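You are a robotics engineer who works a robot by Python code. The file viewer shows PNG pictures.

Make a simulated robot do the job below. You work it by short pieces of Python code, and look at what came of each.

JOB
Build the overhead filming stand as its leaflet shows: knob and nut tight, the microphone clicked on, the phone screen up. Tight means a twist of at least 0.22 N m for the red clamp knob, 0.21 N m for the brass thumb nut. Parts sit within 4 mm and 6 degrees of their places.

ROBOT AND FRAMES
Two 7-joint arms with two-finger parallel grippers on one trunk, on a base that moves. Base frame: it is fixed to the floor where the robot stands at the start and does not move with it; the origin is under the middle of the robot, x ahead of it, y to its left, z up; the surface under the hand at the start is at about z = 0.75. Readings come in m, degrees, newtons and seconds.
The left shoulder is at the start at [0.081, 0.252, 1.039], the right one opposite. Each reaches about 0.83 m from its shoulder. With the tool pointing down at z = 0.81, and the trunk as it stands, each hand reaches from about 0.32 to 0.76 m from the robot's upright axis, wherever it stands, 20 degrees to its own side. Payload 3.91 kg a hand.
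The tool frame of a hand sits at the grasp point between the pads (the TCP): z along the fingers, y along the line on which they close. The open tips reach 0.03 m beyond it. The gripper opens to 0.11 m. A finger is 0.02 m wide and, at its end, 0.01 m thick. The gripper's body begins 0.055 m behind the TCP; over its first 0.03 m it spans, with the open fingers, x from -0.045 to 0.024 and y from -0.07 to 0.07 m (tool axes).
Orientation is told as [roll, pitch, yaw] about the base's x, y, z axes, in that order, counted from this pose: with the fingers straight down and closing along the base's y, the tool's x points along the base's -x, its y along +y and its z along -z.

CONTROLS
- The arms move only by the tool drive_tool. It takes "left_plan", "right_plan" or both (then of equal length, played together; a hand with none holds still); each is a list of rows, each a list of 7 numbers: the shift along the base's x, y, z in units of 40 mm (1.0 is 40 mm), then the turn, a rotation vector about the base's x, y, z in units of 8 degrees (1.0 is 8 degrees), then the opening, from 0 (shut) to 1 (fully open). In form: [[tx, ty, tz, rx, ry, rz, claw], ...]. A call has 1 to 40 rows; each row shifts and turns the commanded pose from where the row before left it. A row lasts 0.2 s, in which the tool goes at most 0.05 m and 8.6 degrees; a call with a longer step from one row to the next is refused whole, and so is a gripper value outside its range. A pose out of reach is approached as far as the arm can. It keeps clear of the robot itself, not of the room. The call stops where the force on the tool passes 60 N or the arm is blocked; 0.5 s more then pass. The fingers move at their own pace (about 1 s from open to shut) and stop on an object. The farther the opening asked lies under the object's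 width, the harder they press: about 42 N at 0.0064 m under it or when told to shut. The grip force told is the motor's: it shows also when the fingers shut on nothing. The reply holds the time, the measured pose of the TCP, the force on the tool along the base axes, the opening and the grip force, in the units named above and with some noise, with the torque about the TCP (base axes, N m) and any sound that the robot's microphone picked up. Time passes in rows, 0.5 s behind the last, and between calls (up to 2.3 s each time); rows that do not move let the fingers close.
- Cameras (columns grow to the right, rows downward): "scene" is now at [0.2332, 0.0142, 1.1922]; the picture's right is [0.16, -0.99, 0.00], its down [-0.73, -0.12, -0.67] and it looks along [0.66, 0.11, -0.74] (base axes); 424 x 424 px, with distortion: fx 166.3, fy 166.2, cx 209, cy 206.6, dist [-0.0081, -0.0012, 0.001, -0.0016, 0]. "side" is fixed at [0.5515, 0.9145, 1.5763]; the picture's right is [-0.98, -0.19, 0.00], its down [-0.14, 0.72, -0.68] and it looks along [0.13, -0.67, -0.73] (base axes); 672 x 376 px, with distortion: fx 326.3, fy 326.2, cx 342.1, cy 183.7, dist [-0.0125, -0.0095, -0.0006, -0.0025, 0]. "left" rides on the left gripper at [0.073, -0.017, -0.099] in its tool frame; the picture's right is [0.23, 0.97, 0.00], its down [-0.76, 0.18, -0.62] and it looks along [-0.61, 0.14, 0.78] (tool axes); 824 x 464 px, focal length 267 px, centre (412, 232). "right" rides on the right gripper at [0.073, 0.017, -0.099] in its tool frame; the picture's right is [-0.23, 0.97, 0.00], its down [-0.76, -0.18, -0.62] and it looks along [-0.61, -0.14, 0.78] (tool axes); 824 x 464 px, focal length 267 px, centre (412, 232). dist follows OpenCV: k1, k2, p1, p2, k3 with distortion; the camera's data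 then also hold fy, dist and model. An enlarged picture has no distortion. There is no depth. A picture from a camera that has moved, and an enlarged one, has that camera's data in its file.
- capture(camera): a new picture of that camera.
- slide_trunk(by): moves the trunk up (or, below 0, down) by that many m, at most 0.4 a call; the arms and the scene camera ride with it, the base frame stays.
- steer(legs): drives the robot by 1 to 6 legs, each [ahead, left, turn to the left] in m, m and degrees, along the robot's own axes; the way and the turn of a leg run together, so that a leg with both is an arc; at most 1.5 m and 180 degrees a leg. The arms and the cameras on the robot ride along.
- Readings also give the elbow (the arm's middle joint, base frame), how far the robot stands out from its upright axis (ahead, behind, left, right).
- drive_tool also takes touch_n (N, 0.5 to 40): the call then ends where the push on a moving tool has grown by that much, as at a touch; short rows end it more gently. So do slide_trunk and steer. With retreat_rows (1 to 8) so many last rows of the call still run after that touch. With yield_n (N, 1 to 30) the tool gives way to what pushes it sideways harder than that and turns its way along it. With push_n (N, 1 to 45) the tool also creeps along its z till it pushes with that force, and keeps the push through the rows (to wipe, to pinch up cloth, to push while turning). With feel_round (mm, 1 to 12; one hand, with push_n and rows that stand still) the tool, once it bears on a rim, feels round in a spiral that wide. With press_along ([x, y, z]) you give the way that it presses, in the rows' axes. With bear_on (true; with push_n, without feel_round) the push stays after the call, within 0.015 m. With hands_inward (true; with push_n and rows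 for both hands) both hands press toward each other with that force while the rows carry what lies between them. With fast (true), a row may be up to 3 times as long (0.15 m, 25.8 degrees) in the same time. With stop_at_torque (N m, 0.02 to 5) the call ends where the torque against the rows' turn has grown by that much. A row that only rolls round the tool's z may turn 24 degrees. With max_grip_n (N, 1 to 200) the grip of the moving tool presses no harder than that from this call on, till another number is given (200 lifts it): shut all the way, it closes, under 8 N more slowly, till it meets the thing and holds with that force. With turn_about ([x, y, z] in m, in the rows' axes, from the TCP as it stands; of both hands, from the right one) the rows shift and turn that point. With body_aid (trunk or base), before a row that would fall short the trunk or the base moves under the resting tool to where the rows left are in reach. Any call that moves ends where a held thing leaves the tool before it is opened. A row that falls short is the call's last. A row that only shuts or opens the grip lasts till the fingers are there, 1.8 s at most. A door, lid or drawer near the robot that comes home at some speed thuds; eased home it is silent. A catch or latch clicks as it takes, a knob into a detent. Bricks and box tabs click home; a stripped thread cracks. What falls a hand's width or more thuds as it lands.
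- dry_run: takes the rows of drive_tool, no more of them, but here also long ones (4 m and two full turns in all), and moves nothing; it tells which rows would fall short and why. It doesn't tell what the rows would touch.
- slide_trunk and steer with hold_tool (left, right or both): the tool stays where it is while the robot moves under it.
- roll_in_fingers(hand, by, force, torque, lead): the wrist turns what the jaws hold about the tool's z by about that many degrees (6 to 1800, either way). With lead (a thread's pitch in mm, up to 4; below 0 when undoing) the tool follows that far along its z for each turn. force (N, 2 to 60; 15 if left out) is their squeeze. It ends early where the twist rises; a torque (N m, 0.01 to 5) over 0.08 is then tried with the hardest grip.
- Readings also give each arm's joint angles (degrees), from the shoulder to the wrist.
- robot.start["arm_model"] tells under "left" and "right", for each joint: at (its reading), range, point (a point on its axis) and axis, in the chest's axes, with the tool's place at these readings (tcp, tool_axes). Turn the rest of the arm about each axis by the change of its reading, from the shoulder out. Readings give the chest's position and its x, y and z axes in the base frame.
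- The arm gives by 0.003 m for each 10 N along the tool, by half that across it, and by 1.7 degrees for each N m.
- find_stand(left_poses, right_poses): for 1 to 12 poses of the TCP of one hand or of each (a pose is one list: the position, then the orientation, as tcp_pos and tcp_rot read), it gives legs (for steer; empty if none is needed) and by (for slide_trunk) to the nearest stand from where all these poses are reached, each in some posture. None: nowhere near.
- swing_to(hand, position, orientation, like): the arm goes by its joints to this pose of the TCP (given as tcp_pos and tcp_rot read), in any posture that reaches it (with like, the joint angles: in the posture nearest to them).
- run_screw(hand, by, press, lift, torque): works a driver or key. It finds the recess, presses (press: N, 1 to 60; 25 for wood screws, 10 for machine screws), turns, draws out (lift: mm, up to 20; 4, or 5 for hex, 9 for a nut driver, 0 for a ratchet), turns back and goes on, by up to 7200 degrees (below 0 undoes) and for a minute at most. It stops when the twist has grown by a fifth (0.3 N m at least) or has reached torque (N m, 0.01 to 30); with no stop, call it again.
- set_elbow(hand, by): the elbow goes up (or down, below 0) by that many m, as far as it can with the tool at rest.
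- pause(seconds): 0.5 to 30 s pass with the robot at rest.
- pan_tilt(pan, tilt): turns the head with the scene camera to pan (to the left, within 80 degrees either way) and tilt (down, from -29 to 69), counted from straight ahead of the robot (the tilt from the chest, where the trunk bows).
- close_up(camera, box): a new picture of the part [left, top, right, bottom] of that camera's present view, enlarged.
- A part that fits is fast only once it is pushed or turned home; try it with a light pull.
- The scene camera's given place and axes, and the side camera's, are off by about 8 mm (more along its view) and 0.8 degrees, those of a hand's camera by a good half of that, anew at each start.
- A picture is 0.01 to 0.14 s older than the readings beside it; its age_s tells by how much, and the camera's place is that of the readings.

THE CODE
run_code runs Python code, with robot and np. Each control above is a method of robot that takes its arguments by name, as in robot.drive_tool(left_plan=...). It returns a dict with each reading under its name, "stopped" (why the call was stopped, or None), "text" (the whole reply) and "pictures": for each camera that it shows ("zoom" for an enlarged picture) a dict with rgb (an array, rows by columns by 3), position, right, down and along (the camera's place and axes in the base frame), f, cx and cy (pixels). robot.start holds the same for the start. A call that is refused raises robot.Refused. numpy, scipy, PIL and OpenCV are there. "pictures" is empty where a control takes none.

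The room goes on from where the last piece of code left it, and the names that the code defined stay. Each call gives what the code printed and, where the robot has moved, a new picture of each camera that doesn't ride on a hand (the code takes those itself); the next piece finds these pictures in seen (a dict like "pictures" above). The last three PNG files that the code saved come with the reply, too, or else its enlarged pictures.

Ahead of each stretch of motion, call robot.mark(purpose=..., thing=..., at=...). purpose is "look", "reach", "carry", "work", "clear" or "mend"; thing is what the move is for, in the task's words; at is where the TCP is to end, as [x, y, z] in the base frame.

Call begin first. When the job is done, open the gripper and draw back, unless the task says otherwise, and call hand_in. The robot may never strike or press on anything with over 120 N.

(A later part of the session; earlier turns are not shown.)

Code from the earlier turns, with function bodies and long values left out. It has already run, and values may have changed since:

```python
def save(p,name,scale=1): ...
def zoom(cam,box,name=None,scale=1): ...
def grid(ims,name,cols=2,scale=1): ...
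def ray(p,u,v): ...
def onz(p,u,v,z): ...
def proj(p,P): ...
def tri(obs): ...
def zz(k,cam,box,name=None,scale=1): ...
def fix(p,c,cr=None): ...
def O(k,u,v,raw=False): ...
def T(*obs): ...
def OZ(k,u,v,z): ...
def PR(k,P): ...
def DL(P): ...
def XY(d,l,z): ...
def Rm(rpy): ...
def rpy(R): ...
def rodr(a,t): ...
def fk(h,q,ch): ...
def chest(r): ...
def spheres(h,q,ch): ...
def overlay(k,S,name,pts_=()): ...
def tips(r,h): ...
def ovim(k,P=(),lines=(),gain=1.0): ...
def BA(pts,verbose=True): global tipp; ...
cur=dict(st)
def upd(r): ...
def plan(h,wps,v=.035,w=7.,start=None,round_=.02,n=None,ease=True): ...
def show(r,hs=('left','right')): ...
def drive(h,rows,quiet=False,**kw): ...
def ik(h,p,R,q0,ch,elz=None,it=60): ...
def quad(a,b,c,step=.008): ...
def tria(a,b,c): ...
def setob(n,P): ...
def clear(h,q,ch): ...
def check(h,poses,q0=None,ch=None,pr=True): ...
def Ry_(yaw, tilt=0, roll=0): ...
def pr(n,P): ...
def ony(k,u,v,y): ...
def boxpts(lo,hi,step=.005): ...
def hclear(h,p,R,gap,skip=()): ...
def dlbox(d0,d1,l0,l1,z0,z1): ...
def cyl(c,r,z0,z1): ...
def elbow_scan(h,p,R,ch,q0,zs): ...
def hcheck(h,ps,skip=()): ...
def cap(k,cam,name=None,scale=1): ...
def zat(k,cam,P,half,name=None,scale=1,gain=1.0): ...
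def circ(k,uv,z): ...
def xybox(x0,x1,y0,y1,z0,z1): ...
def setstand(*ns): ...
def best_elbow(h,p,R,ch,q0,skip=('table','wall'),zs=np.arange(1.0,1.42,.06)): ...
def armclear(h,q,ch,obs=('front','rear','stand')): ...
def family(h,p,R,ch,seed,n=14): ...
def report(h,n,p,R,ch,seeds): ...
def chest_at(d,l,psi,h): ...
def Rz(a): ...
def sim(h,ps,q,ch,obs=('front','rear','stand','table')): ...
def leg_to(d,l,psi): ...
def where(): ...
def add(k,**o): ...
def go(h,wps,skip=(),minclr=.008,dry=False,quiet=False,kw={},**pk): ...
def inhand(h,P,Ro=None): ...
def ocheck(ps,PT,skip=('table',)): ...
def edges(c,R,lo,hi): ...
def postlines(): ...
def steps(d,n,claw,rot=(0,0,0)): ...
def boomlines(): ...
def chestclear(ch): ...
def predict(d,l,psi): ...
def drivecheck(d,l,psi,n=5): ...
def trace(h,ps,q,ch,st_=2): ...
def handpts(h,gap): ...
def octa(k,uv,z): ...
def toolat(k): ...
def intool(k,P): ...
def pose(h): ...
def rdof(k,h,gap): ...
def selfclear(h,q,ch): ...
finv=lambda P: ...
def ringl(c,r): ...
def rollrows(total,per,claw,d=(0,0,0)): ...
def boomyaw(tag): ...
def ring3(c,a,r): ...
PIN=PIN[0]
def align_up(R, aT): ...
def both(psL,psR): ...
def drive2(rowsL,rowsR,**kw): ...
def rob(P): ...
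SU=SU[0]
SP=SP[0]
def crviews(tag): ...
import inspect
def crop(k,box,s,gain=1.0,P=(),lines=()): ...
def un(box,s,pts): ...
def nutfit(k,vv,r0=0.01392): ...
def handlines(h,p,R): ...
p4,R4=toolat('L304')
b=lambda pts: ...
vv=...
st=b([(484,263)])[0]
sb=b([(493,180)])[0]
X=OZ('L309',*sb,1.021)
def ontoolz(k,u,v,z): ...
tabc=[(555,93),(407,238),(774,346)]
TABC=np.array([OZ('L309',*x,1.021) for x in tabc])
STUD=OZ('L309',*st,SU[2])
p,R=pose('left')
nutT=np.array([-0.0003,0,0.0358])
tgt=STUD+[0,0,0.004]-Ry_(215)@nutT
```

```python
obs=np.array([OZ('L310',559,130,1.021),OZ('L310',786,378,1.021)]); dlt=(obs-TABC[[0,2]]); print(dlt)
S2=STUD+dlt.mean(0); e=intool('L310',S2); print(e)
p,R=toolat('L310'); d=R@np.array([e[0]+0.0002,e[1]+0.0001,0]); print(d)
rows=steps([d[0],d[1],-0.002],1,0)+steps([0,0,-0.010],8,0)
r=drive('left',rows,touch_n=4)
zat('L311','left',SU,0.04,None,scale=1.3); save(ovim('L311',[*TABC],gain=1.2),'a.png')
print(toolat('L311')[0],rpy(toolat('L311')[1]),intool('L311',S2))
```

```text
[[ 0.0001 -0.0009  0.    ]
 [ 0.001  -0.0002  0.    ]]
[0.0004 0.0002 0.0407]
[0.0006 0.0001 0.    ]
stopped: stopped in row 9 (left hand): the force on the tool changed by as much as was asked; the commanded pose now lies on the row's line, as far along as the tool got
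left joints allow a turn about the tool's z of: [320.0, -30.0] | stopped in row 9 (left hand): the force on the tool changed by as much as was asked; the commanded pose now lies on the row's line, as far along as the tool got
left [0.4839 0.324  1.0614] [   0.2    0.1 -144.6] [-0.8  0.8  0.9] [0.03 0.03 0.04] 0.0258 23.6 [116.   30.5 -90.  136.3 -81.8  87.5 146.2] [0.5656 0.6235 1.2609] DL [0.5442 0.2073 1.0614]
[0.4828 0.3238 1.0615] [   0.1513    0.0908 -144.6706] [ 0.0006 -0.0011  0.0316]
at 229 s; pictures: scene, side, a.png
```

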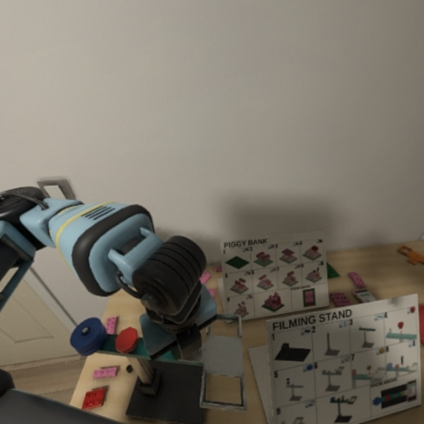

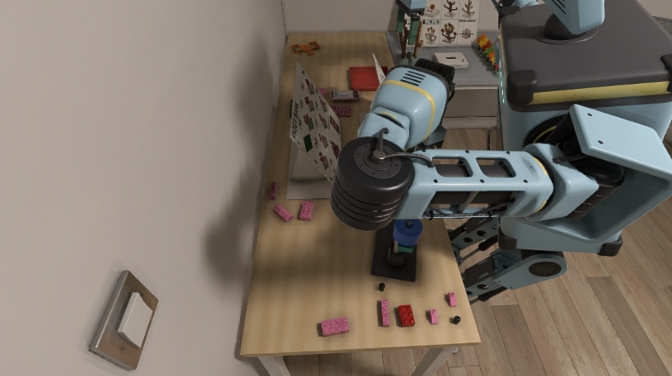

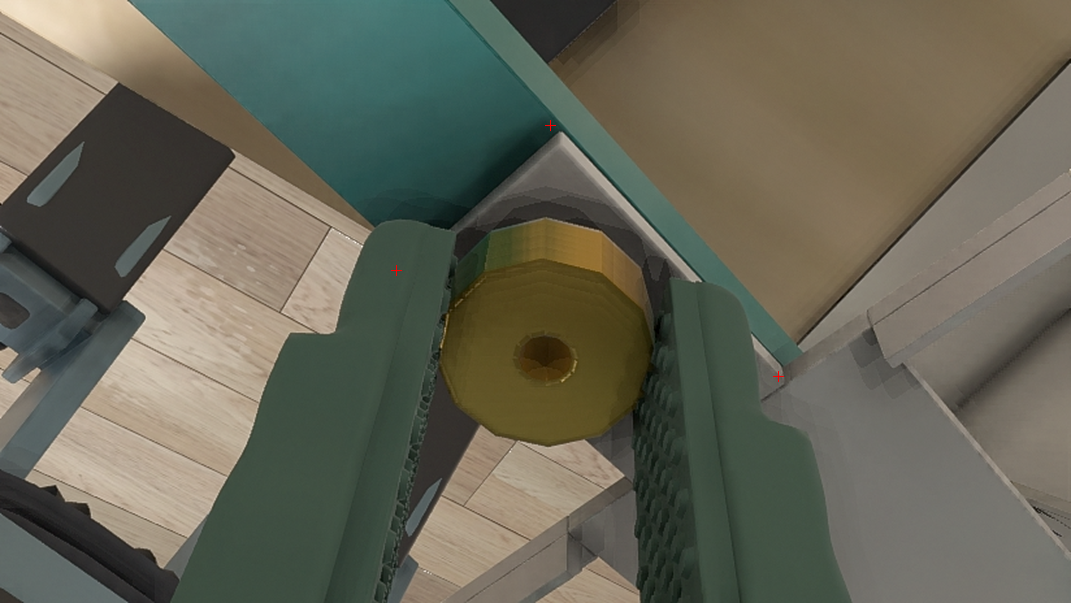

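```python
robot.mark(purpose='work',thing='brass thumb nut',at=[float(SU[0]),float(SU[1]),1.057])
r=drive('left',rollrows(-300,12,0),push_n=5,stop_at_torque=.15)
zat('L312','left',SU,0.04,None,scale=1.3); save(ovim('L312',[*TABC],gain=1.2),'a.png')
zat('C312','scene',SU+[0,0,.005],0.03,None,scale=2.2); save(ovim('C312',[SU,SP],gain=1.2),'b.png')
print(toolat('L312')[0],rpy(toolat('L312')[1]),intool('L312',S2)); print(r['text'])
```

```text
stopped: None
left joints allow a turn about the tool's z of: [20.0, -320.0]
left [0.4827 0.3226 1.0599] [  0.   -0.1 -85. ] [-0.7 -1.8  5.2] [-0.15  0.09  0.02] 0.0253 24.9 [ 100.8   28.8  -76.1  136.1  -86.3  101.4 -152.7] [0.5702 0.6134 1.1873] DL [0.5427 0.2062 1.0599]
[0.4843 0.3224 1.0604] [ -0.1074  -0.0184 -84.8383] [ 0.0028 -0.0013  0.0306]
time_s: 234.6
left_tcp_pos: [0.4827, 0.3226, 1.0599]
left_tcp_rot: [0.0, -0.1, -85.0]
left_contact_force: [-0.7, -1.8, 5.2]
left_torque: [-0.15, 0.09, 0.02]
left_finger_gap: 0.0253
left_grip_force: 24.9
left_joint angles: [100.8, 28.8, -76.1, 136.1, -86.3, 101.4, -152.7]
left_elbow: [0.5702, 0.6134, 1.1873]
right_tcp_pos: [0.5404, -0.1429, 1.1594]
right_tcp_rot: [0.0, -0.1, -155.1]
right_contact_force: [0.2, -0.2, 0.5]
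right_torque: [0.0, 0.01, 0.01]
right_finger_gap: 0.0872
right_grip_force: 0.1
right_joint angles: [143.4, 71.9, -107.2, 116.6, -72.5, 100.6, 14.5]
right_elbow: [0.2929, -0.3126, 1.2857]
left joints allow a turn about the tool's z of: [20.0, -320.0]
trunk travel left (down, up): [-0.469, 0.045]
robot x, y, heading: [0.191, 0.2599, -5.4]
stands out: [0.479, 0.28, 0.454, 0.632]
chest position: [0.2129, 0.2576, 1.2208]
chest axes: [[0.9507, -0.0866, -0.2977], [0.0908, 0.9959, 0.0003], [0.2964, -0.0273, 0.9547]]
head pan, tilt: [10.1, 30.1]
at 235 s; pictures: scene, side, a.png, b.png
```

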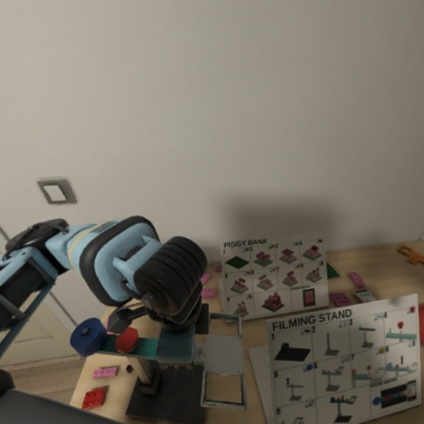

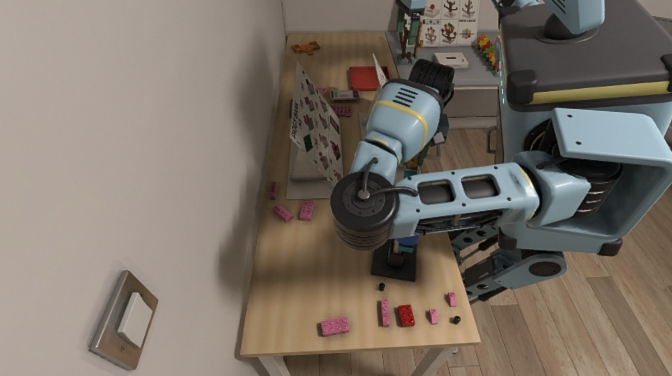

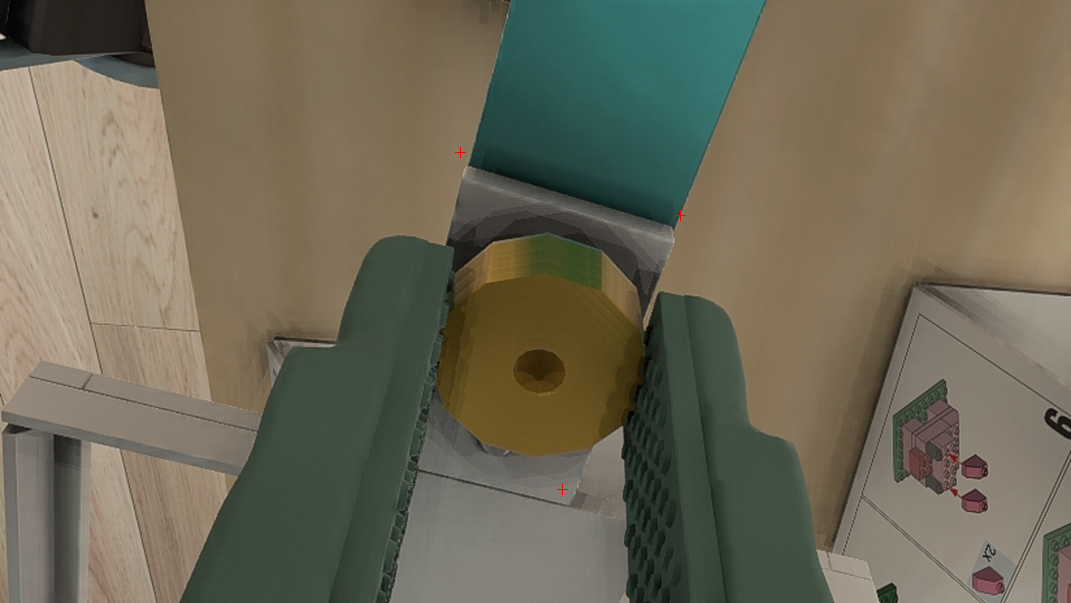

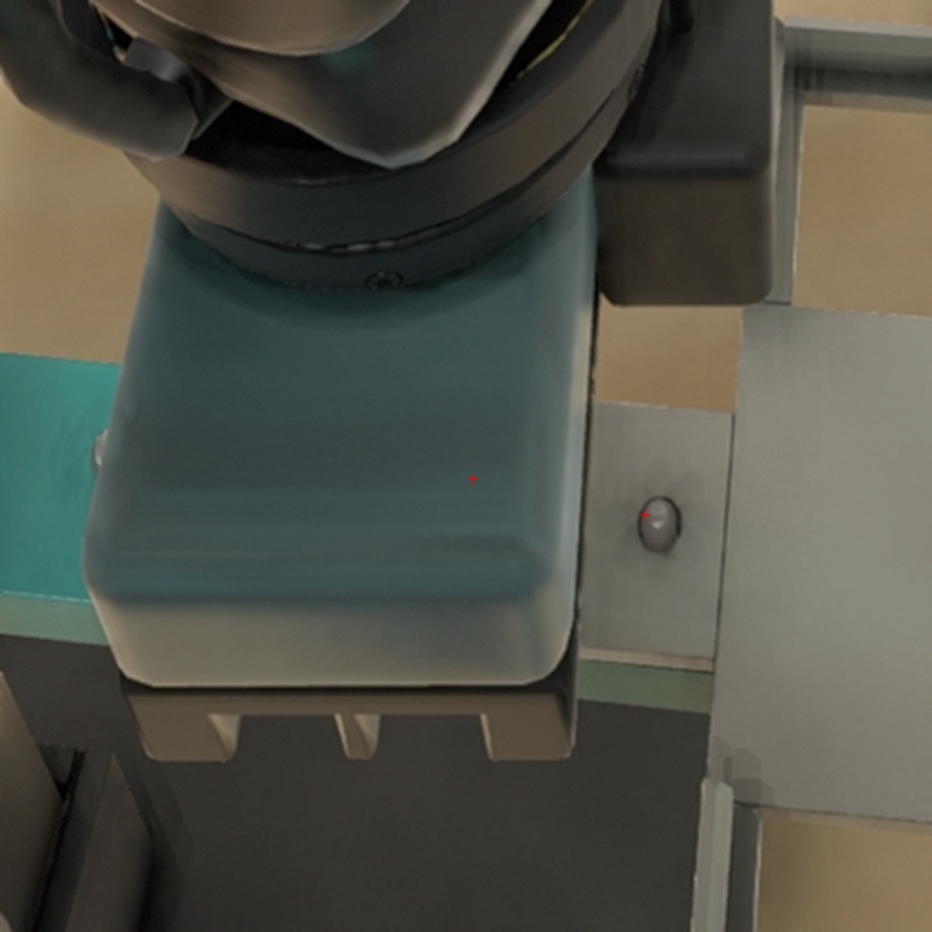

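```python
print(ontoolz('L312',540,371,.0198), clear('left',np.array(cur['left_joint angles']),chest(cur))['stand'])
def back(deg=300,d=(0,0,0)):
    r=drive('left',[[0,0,0,0,0,0,0.37]]+rollrows(deg,23.2,0.37,d)+[[0,0,0,0,0,0,0.37]][:0],max_grip_n=200)
    return r
r=drive('left',[[0,0,0,0,0,0,0.37]],max_grip_n=200)
zat('L313','left',SU,0.04,None,scale=1.3); save(ovim('L313',[*TABC],gain=1.2),'a.png')
print(toolat('L313')[0])
```

```text
[ 0.0003 -0.0001  0.0198] (0.078, 'body')
stopped: None
left joints allow a turn about the tool's z of: [20.0, -320.0]
left [0.4828 0.323  1.0602] [ -0.1  -0.3 -85.1] [0.3 0.7 0.7] [-0.03  0.02 -0.03] 0.0404 0.2 [ 100.8   28.9  -76.1  136.2  -86.2  101.4 -152.9] [0.5702 0.6134 1.1873] DL [0.5429 0.2066 1.0602]
[0.4831 0.3236 1.0601]
at 236 s; pictures: scene, side, a.png
```

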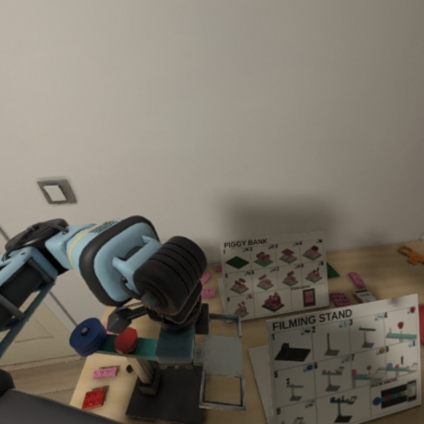

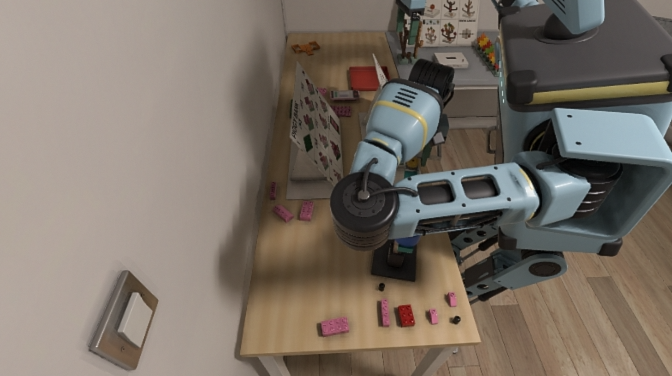

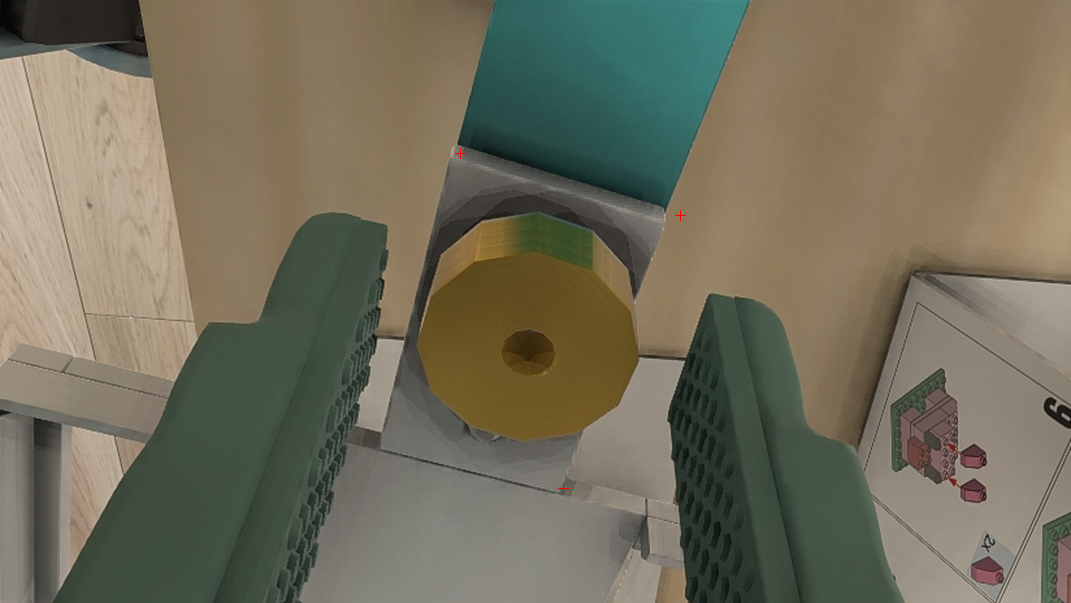

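```python
e=ontoolz('L313',528,352,.0194); p,R=toolat('L313'); d=R@np.array([e[0],e[1],0]); print(e,d)
r=drive('left',rollrows(300,23.2,0.37,(d[0]*.8,d[1]*.8,-0.0003)))
zat('L314','left',SU,0.04,None,scale=1.3); save(ovim('L314',[*TABC],gain=1.2),'a.png')
print(toolat('L314')[0])
```

```text
[ 0.0018 -0.0011  0.0194] [-0.0013  0.0017 -0.    ]
stopped: None
left joints allow a turn about the tool's z of: [320.0, -30.0]
left [0.4829 0.3262 1.0586] [   0.4   -0.1 -144.5] [ 1.1  0.8 -0.1] [-0.01  0.01  0.03] 0.0404 0.1 [114.   30.9 -88.5 136.8 -82.8  88.9 146.6] [0.5659 0.6248 1.2482] DL [0.5437 0.2097 1.0586]
[0.4832 0.3254 1.058 ]
at 239 s; pictures: scene, side, a.png
```

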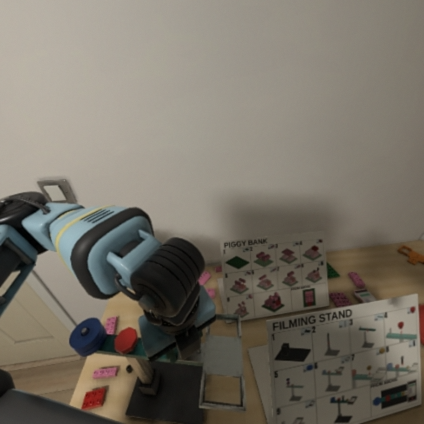

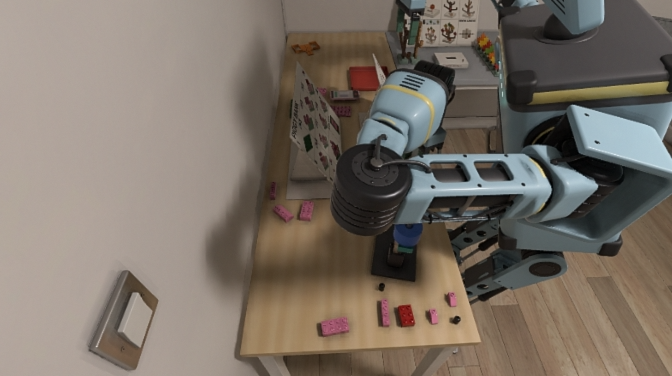

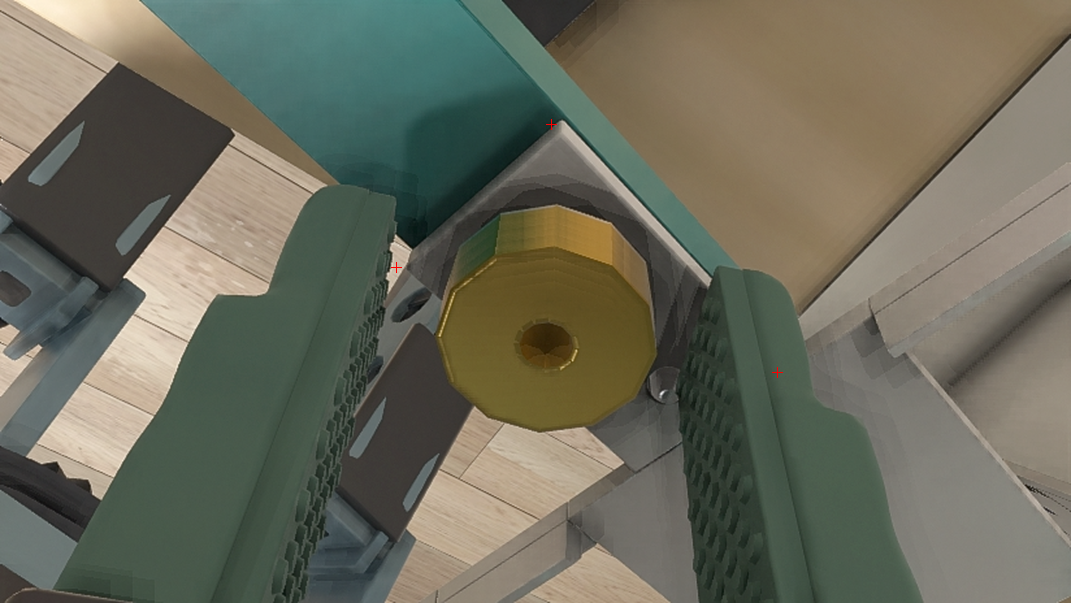

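```python
print(ontoolz('L314',546,345,.0175))
def stroke(deg=300,per=15,push=2,tq=.1,g=12):
    drive('left',[[0,0,0,0,0,0,0]],quiet=True,max_grip_n=g)
    kw=dict(stop_at_torque=tq)
    if push: kw['push_n']=push
    return drive('left',rollrows(-deg,per,0),**kw)
r=stroke()
zat('L315','left',SU,0.04,None,scale=1.3); save(ovim('L315',[*TABC],gain=1.2),'a.png')
print(toolat('L315')[0])
```

```text
[0.0003 0.0005 0.0175]
stopped: None
left joints allow a turn about the tool's z of: [20.0, -320.0]
left [0.4823 0.3248 1.0588] [  0.1  -0.2 -85. ] [-0.6 -1.6  2.4] [-0.08  0.02  0.03] 0.0277 8.0 [  99.9   28.9  -75.7  136.8  -87.   102.  -152.4] [0.5679 0.6146 1.1826] DL [0.5428 0.2085 1.0588]
[0.4824 0.3244 1.0575]
at 244 s; pictures: scene, side, a.png
```

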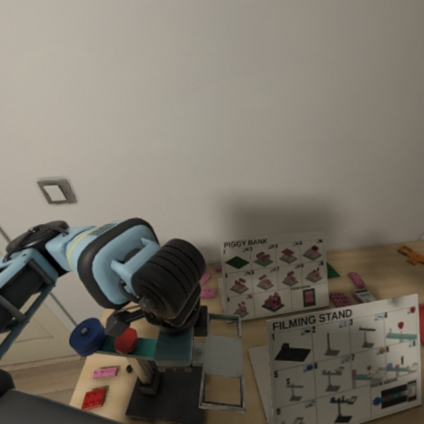

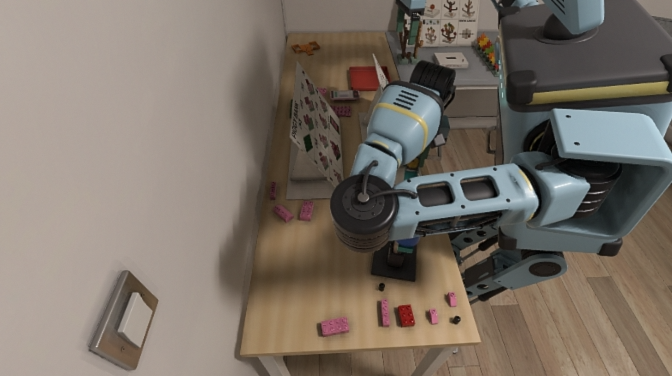

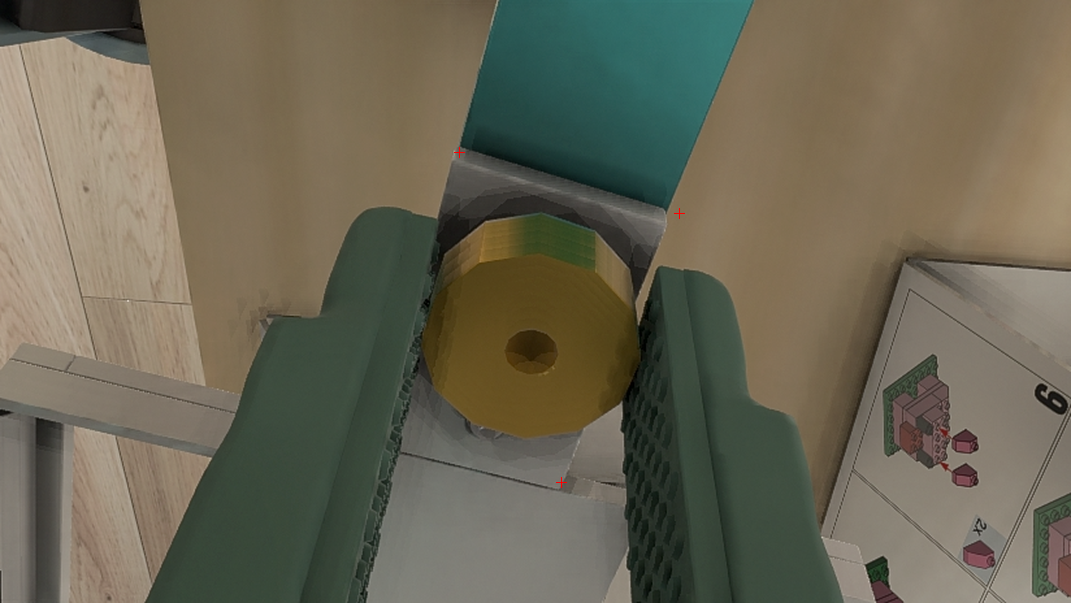

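```python
def nuth(k,hole,corners):
    S=np.mean([OZ(k,*uv,1.021)-(TABC[i]-STUD) for i,uv in corners.items()],0)
    zs=np.arange(1.03,1.05,.0001); d=[np.linalg.norm(OZ(k,*hole,z)[:2]-S[:2]) for z in zs]; i=int(np.argmin(d))
    return 'gap %.4f miss %.4f'%(zs[i]-1.021-.016,d[i]),S[:2].round(4)
print(nuth('L311',(546,358),{0:(560,132)}))
print(nuth('L312',(540,371),{1:(467,167),0:(674,228)}))
print(nuth('L313',(528,352),{1:(455,146),0:(665,208)}))
print(nuth('L314',(546,345),{0:(563,121)}))
print(nuth('L315',(531,352),{1:(456,148),0:(667,210)}))
grid([crop('L313',(400,120,700,460),2),crop('L315',(400,120,700,460),2)],'a.png')
```

```text
('gap 0.0040 miss 0.0005', array([0.4825, 0.3241]))
('gap 0.0057 miss 0.0011', array([0.4828, 0.3238]))
('gap 0.0056 miss 0.0010', array([0.4806, 0.3261]))
('gap 0.0032 miss 0.0001', array([0.4836, 0.325 ]))
('gap 0.0049 miss 0.0010', array([0.481 , 0.3257]))
at 244 s; pictures: a.png
```

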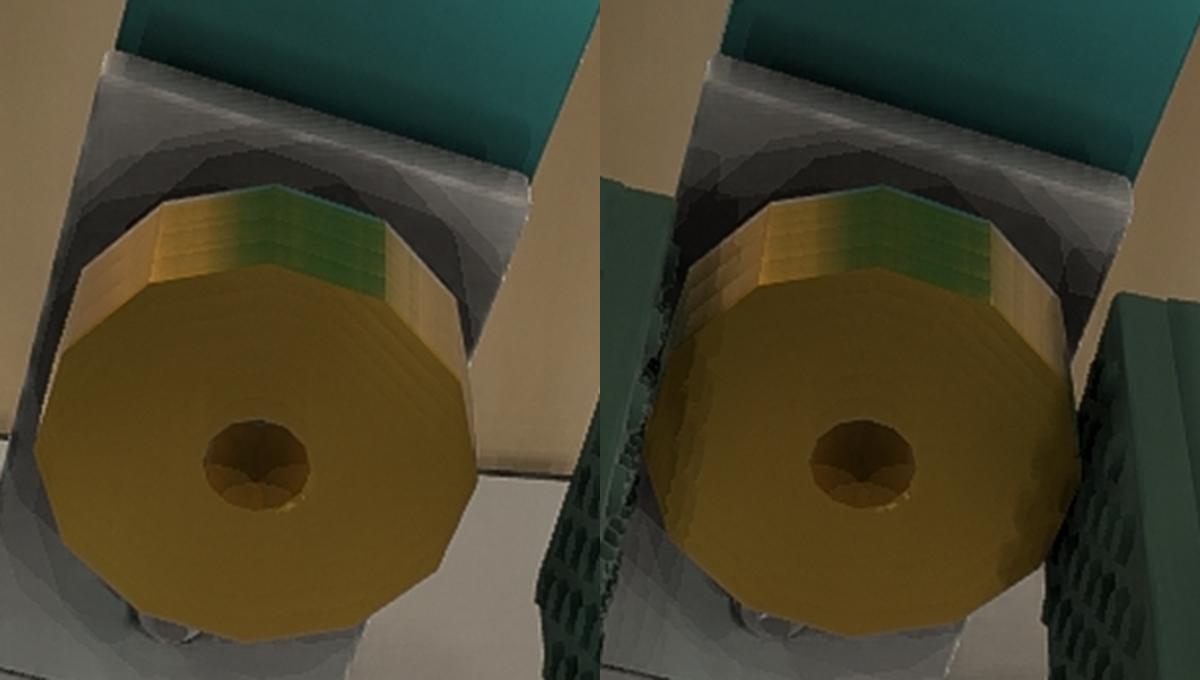

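```python
XYs=np.array([0.4828,0.3252])
def cycle(**k):
    p=np.array(cur['left_tcp_pos']); dz=max(0,1.0565-p[2])
    drive('left',[[0,0,0,0,0,0,0.37]]+rollrows(300,23.2,0.37,(0,0,dz)),max_grip_n=200)
    return stroke(**k)
for i in range(3):
    r=cycle()
    print(i,clear('left',np.array(cur['left_joint angles']),chest(cur))['stand'])
    if r['stopped'] or cur['left_elbow'][2]<1.15 or np.linalg.norm(np.array(cur['left_tcp_pos'][:2])-XYs)>.0025: break
zat('L316','left',SU,0.04,None,scale=1.3); save(ovim('L316',[*TABC],gain=1.2),'a.png')
print(toolat('L316')[0])
```

```text
stopped: None
left joints allow a turn about the tool's z of: [320.0, -20.0]
left [0.4826 0.3259 1.0569] [   0.2   -0.1 -144.7] [0.2 0.3 0.2] [-0.02 -0.03  0.03] 0.0405 0.0 [112.2  30.8 -87.4 136.6 -83.4  90.2 146.5] [0.5668 0.6235 1.2417] DL [0.5434 0.2095 1.0569]
stopped: None
left joints allow a turn about the tool's z of: [20.0, -320.0]
left [0.482  0.3235 1.0562] [  0.1  -0.4 -85. ] [ 0.1 -5.7  2. ] [-0.1   0.02  0.07] 0.0257 11.7 [  99.4   29.   -75.6  136.8  -87.4  101.8 -152.5] [0.5673 0.6161 1.1781] DL [0.5422 0.2073 1.0562]
0 (0.073, 'body')
stopped: None
left joints allow a turn about the tool's z of: [320.0, -20.0]
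left [0.4832 0.3257 1.0562] [   0.2    0.1 -144.6] [ 0.2  0.4 -0.3] [ 0.02 -0.03  0.01] 0.0405 0.0 [111.7  30.7 -86.7 136.9 -83.8  90.9 146.9] [0.5689 0.6223 1.2352] DL [0.5439 0.2091 1.0562]
stopped: None
left joints allow a turn about the tool's z of: [20.0, -320.0]
left [0.4827 0.3244 1.053 ] [  0.3  -0.2 -84.8] [-0.5  0.4  2.3] [0.04 0.01 0.02] 0.0271 11.5 [  99.4   28.8  -75.6  137.   -87.7  102.4 -152. ] [0.5704 0.6138 1.1786] DL [0.5431 0.208  1.053 ]
1 (0.071, 'body')
stopped: None
left joints allow a turn about the tool's z of: [320.0, -20.0]
left [0.4837 0.326  1.0576] [   0.4   -0.1 -144.3] [-0.8  0.2  0.6] [-0.01  0.03 -0.01] 0.0412 0.0 [111.8  30.8 -86.3 137.  -83.5  91.1 147.2] [0.5681 0.627  1.2377] DL [0.5445 0.2093 1.0576]
stopped: stopped in row 19 (left hand): the torque grew by the amount asked; the commanded pose is now the measured one
left joints allow a turn about the tool's z of: [50.0, -290.0] | stopped in row 19 (left hand): the torque grew by the amount asked; the commanded pose is now the measured one
left [0.4839 0.3256 1.0559] [ -0.1  -0.2 -54.3] [ 0.4 -0.3 -0.3] [ 0.02  0.01 -0.04] 0.0255 11.5 [  99.8   28.9  -75.3  136.9  -86.9  102.3 -121.5] [0.5705 0.6136 1.1785] DL [0.5446 0.2089 1.0559]
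2 (0.071, 'body')
[0.4831 0.3262 1.0558]
at 273 s; pictures: scene, side, a.png
```

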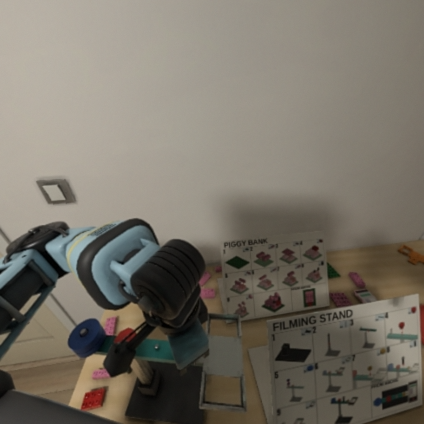

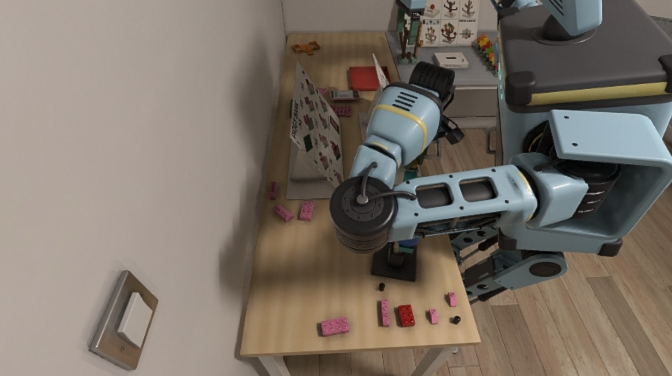

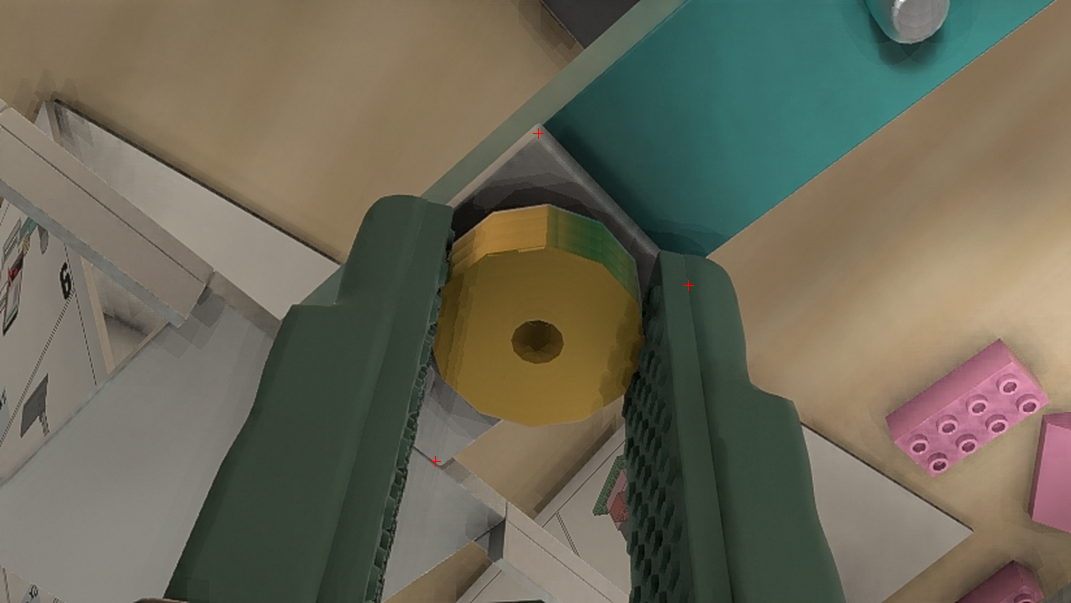

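```python
print(nuth('L316',(538,341),{1:(539,124)}))
zat('C317','scene',[0.4835,0.40,0.9],0.14,None,scale=2.2)
r=drive('left',[[0,0,0,0,0,0,0]],max_grip_n=200)
r=drive('left',rollrows(-40,2,0),push_n=7,stop_at_torque=.28)
r=upd(robot.pause(seconds=0.6)); show(r,('left',))
zat('L318','left',SU,0.04,None,scale=1.3); save(ovim('L318',[*TABC],gain=1.2),'a.png')
print(toolat('L318')[0])
```

```text
('gap 0.0034 miss 0.0009', array([0.4813, 0.3264]))
stopped: None
left joints allow a turn about the tool's z of: [50.0, -290.0]
left [0.4838 0.3256 1.0559] [ -0.1  -0.2 -54.4] [0.3 0.4 1.1] [ 0.01  0.   -0.05] 0.0252 40.3 [  99.7   28.9  -75.3  136.9  -86.9  102.3 -121.6] [0.5705 0.6136 1.1785] DL [0.5445 0.2089 1.0559]
stopped: stopped in row 6 (left hand): the torque grew by the amount asked; the commanded pose is now the measured one
left joints allow a turn about the tool's z of: [40.0, -300.0] | stopped in row 6 (left hand): the torque grew by the amount asked; the commanded pose is now the measured one
left [0.4837 0.3252 1.0556] [ -0.2  -0.2 -63.5] [0.4 1.7 0.3] [-0.01 -0.07  0.01] 0.0252 40.7 [  99.4   28.8  -75.   136.8  -87.   102.5 -130.9] [0.5687 0.6162 1.177 ] DL [0.5443 0.2085 1.0556]
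stopped: None
left [0.4836 0.3251 1.0555] [ -0.2  -0.2 -63.5] [ 0.  -0.2  0.6] [-0.01 -0.05 -0.01] 0.0252 41.1 [  99.4   28.8  -75.   136.8  -87.   102.5 -130.9] [0.5687 0.6162 1.177 ] DL [0.5442 0.2085 1.0555]
[0.4823 0.3237 1.0558]
at 277 s; pictures: scene, side, a.png
```

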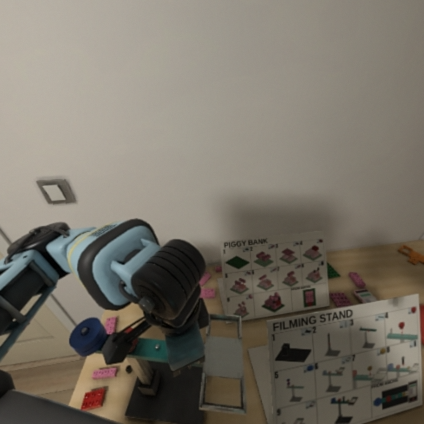

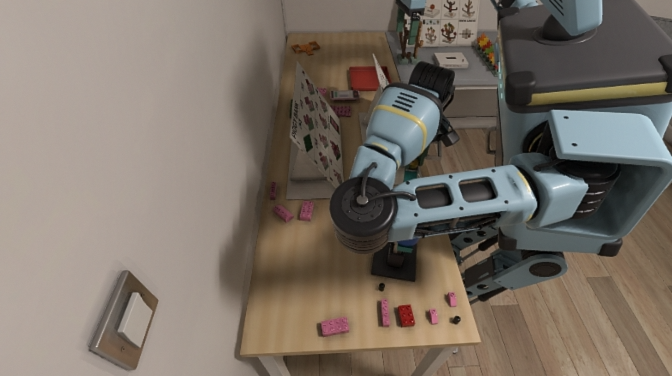

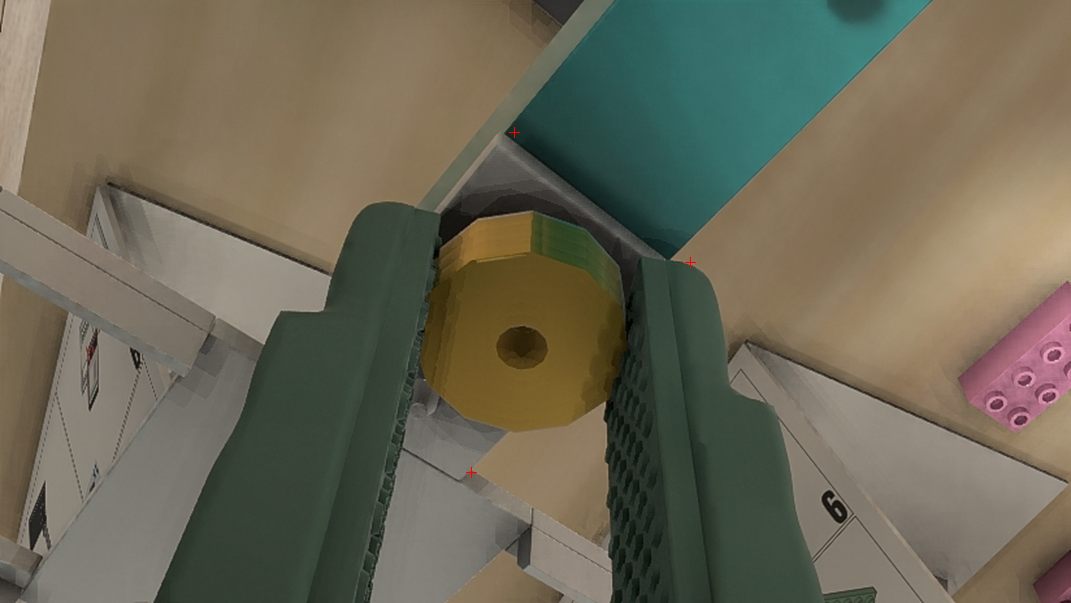

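```python
for i,dg in enumerate([3,1.5,1.5,1.5,1.5,1.5,1.5]):
    r=drive('left',rollrows(-dg,1.5,0),quiet=True)
    print(cur['left_tcp_rot'],cur['left_torque'],cur['left_contact_force'],cur['left_finger_gap'],[k for k in r if 'sound' in k or 'heard' in k],r['stopped'])
    if cur['left_torque'][2]>=0.31: break
print(r['text'])
zat('L319','left',SU,0.04,None,scale=1.3); save(ovim('L319',[*TABC],gain=1.2),'a.png')
```

```text
[-0.3, -0.2, -65.8] [0.04, 0.11, 0.28] [-2.0, 0.1, -0.4] 0.0252 [] None
[-0.3, -0.1, -67.2] [0.0, 0.01, 0.35] [-1.8, 0.0, 0.1] 0.0252 [] None
time_s: 278.4
left_tcp_pos: [0.4838, 0.3255, 1.0557]
left_tcp_rot: [-0.3, -0.1, -67.2]
left_contact_force: [-1.8, 0.0, 0.1]
left_torque: [0.0, 0.01, 0.35]
left_finger_gap: 0.0252
left_grip_force: 40.8
left_joint angles: [102.7, 29.6, -77.8, 136.8, -85.8, 99.4, -134.8]
left_elbow: [0.5695, 0.6193, 1.1907]
right_tcp_pos: [0.5417, -0.142, 1.1592]
right_tcp_rot: [0.0, -0.1, -155.1]
right_contact_force: [-0.2, 0.5, -0.1]
right_torque: [-0.01, -0.01, 0.0]
right_finger_gap: 0.0872
right_grip_force: 0.1
right_joint angles: [144.0, 72.0, -106.8, 116.6, -72.2, 101.1, 14.6]
right_elbow: [0.2911, -0.3099, 1.2837]
left joints allow a turn about the tool's z of: [30.0, -310.0]
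trunk travel left (down, up): [-0.468, 0.047]
robot x, y, heading: [0.191, 0.2599, -5.4]
stands out: [0.479, 0.28, 0.458, 0.631]
chest position: [0.2138, 0.2559, 1.2182]
chest axes: [[0.9484, -0.0865, -0.3052], [0.0908, 0.9959, 0.0], [0.3039, -0.0277, 0.9523]]
head pan, tilt: [10.1, 30.1]
at 278 s; pictures: scene, side, a.png
```

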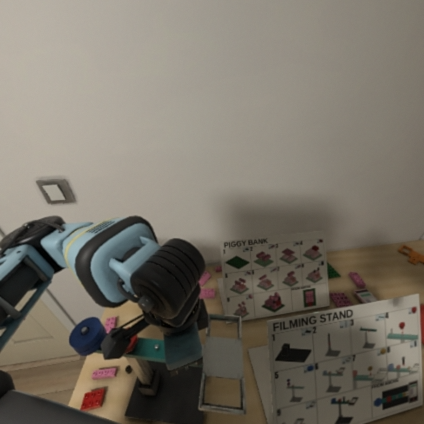

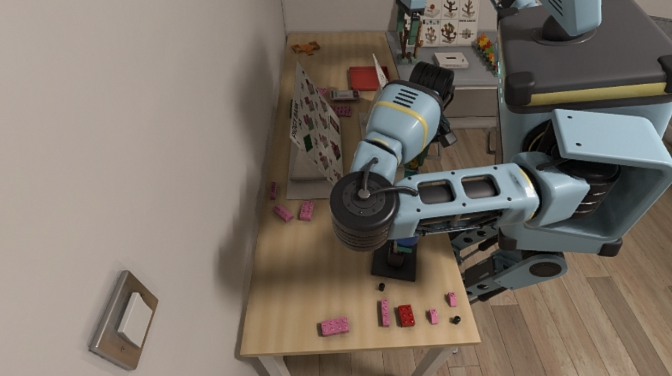

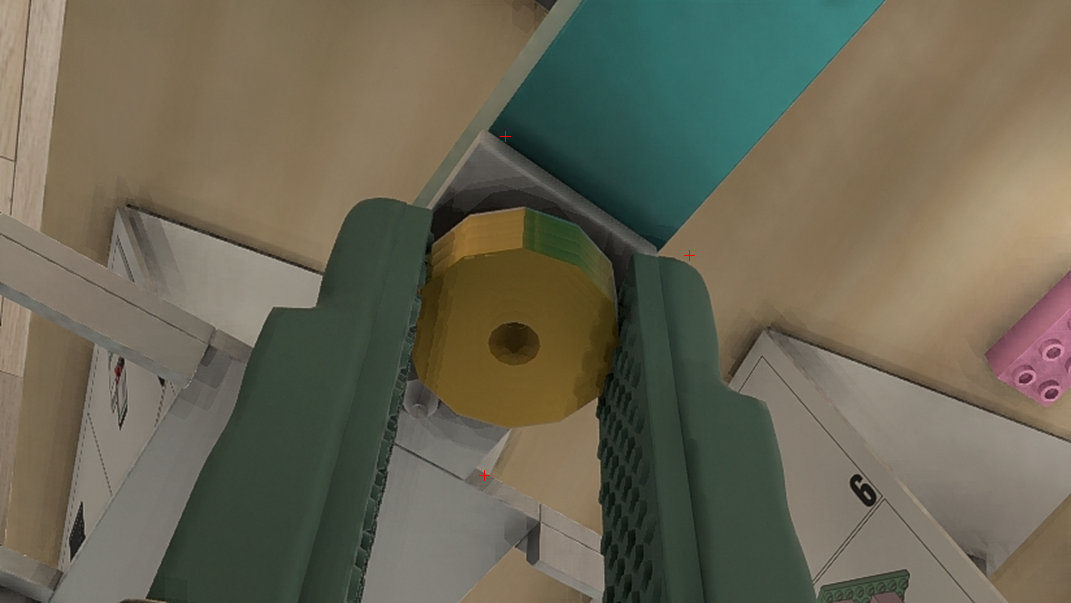

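```python
cap('C320','scene'); 
zat('C320','scene',[0.4825,0.38,1.02],0.18,None,scale=2.6)
bl=edges(np.zeros(3),np.eye(3),[0.4685,0.225,1.005],[0.4985,0.549,1.015])
cl=edges(np.zeros(3),np.eye(3),[0.4125,0.216,1.015],[0.5525,0.290,1.034])
pl=edges(np.zeros(3),np.eye(3),[0.424,0.291,0.751],[0.542,0.490,0.759])
save(ovim('C320',[PIN,SP],bl+cl+pl,gain=1.2),'a.png')
zat('S320','side',[0.4825,0.39,0.76],0.10,None,scale=1.6); save(ovim('S320',[PIN],pl,gain=1.3),'b.png')
cap('L320','left',None,1.4); save(ovim('L320',[PIN,SP],bl+cl+pl,gain=1.2),'c.png')
```

```text
at 278 s; pictures: a.png, b.png, c.png
```

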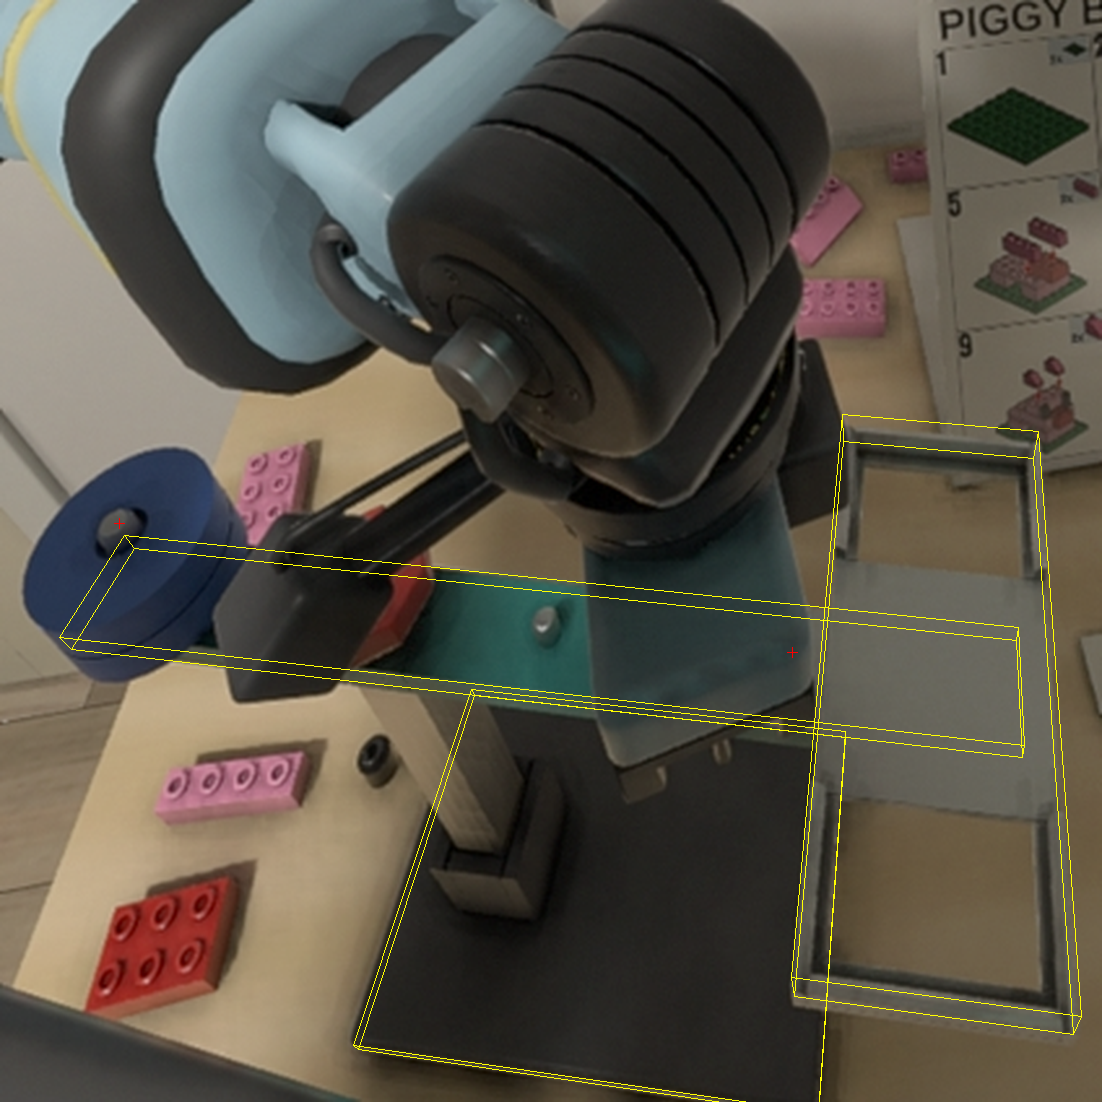

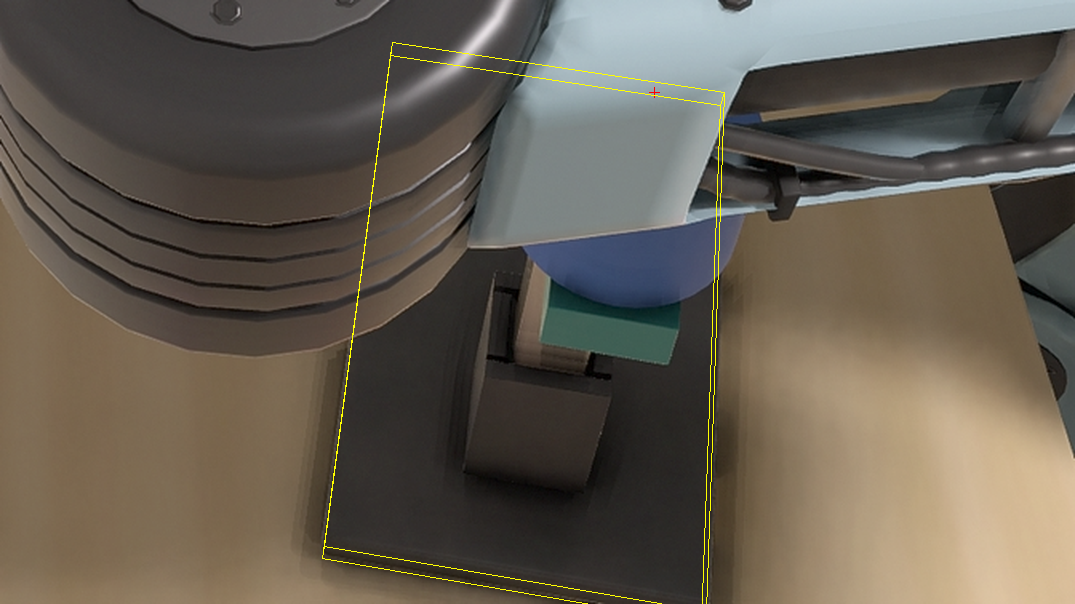

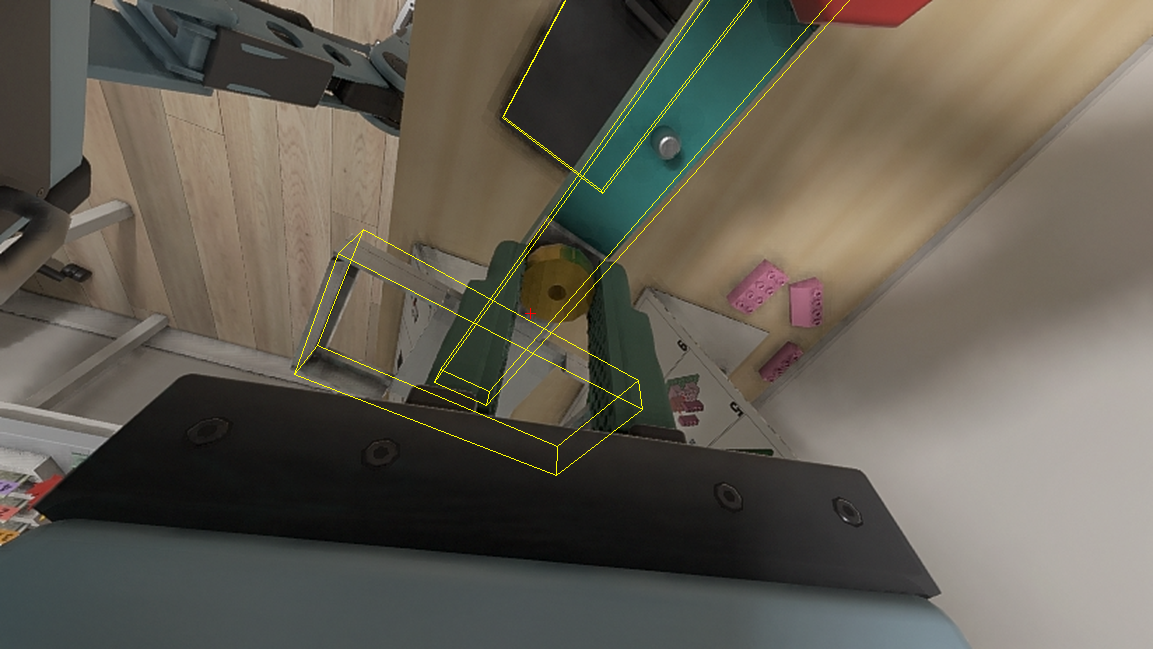

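```python
robot.mark(purpose='clear',thing='brass thumb nut',at=[float(SU[0]),float(SU[1]),1.12])
r=drive('left',rollrows(2.4,1.2,0))
zat('C321','scene',[0.4825,0.38,1.02],0.18,None,scale=2.6)
save(ovim('C321',[PIN,SP],bl+cl+pl,gain=1.2),'a.png')
cap('L321','left',None,1.4); save(ovim('L321',[PIN,SP],bl+cl+pl,gain=1.2),'c.png')
```

```text
stopped: None
left joints allow a turn about the tool's z of: [40.0, -310.0]
left [0.4842 0.3256 1.0558] [  0.   -0.4 -65.9] [ 0.3 -0.2 -0.2] [ 0.01 -0.12 -0.22] 0.0252 40.9 [ 102.8   29.5  -77.8  137.   -86.1   99.5 -133.4] [0.5727 0.6193 1.1943] DL [0.5449 0.2088 1.0558]
at 279 s; pictures: scene, side, a.png, c.png
```

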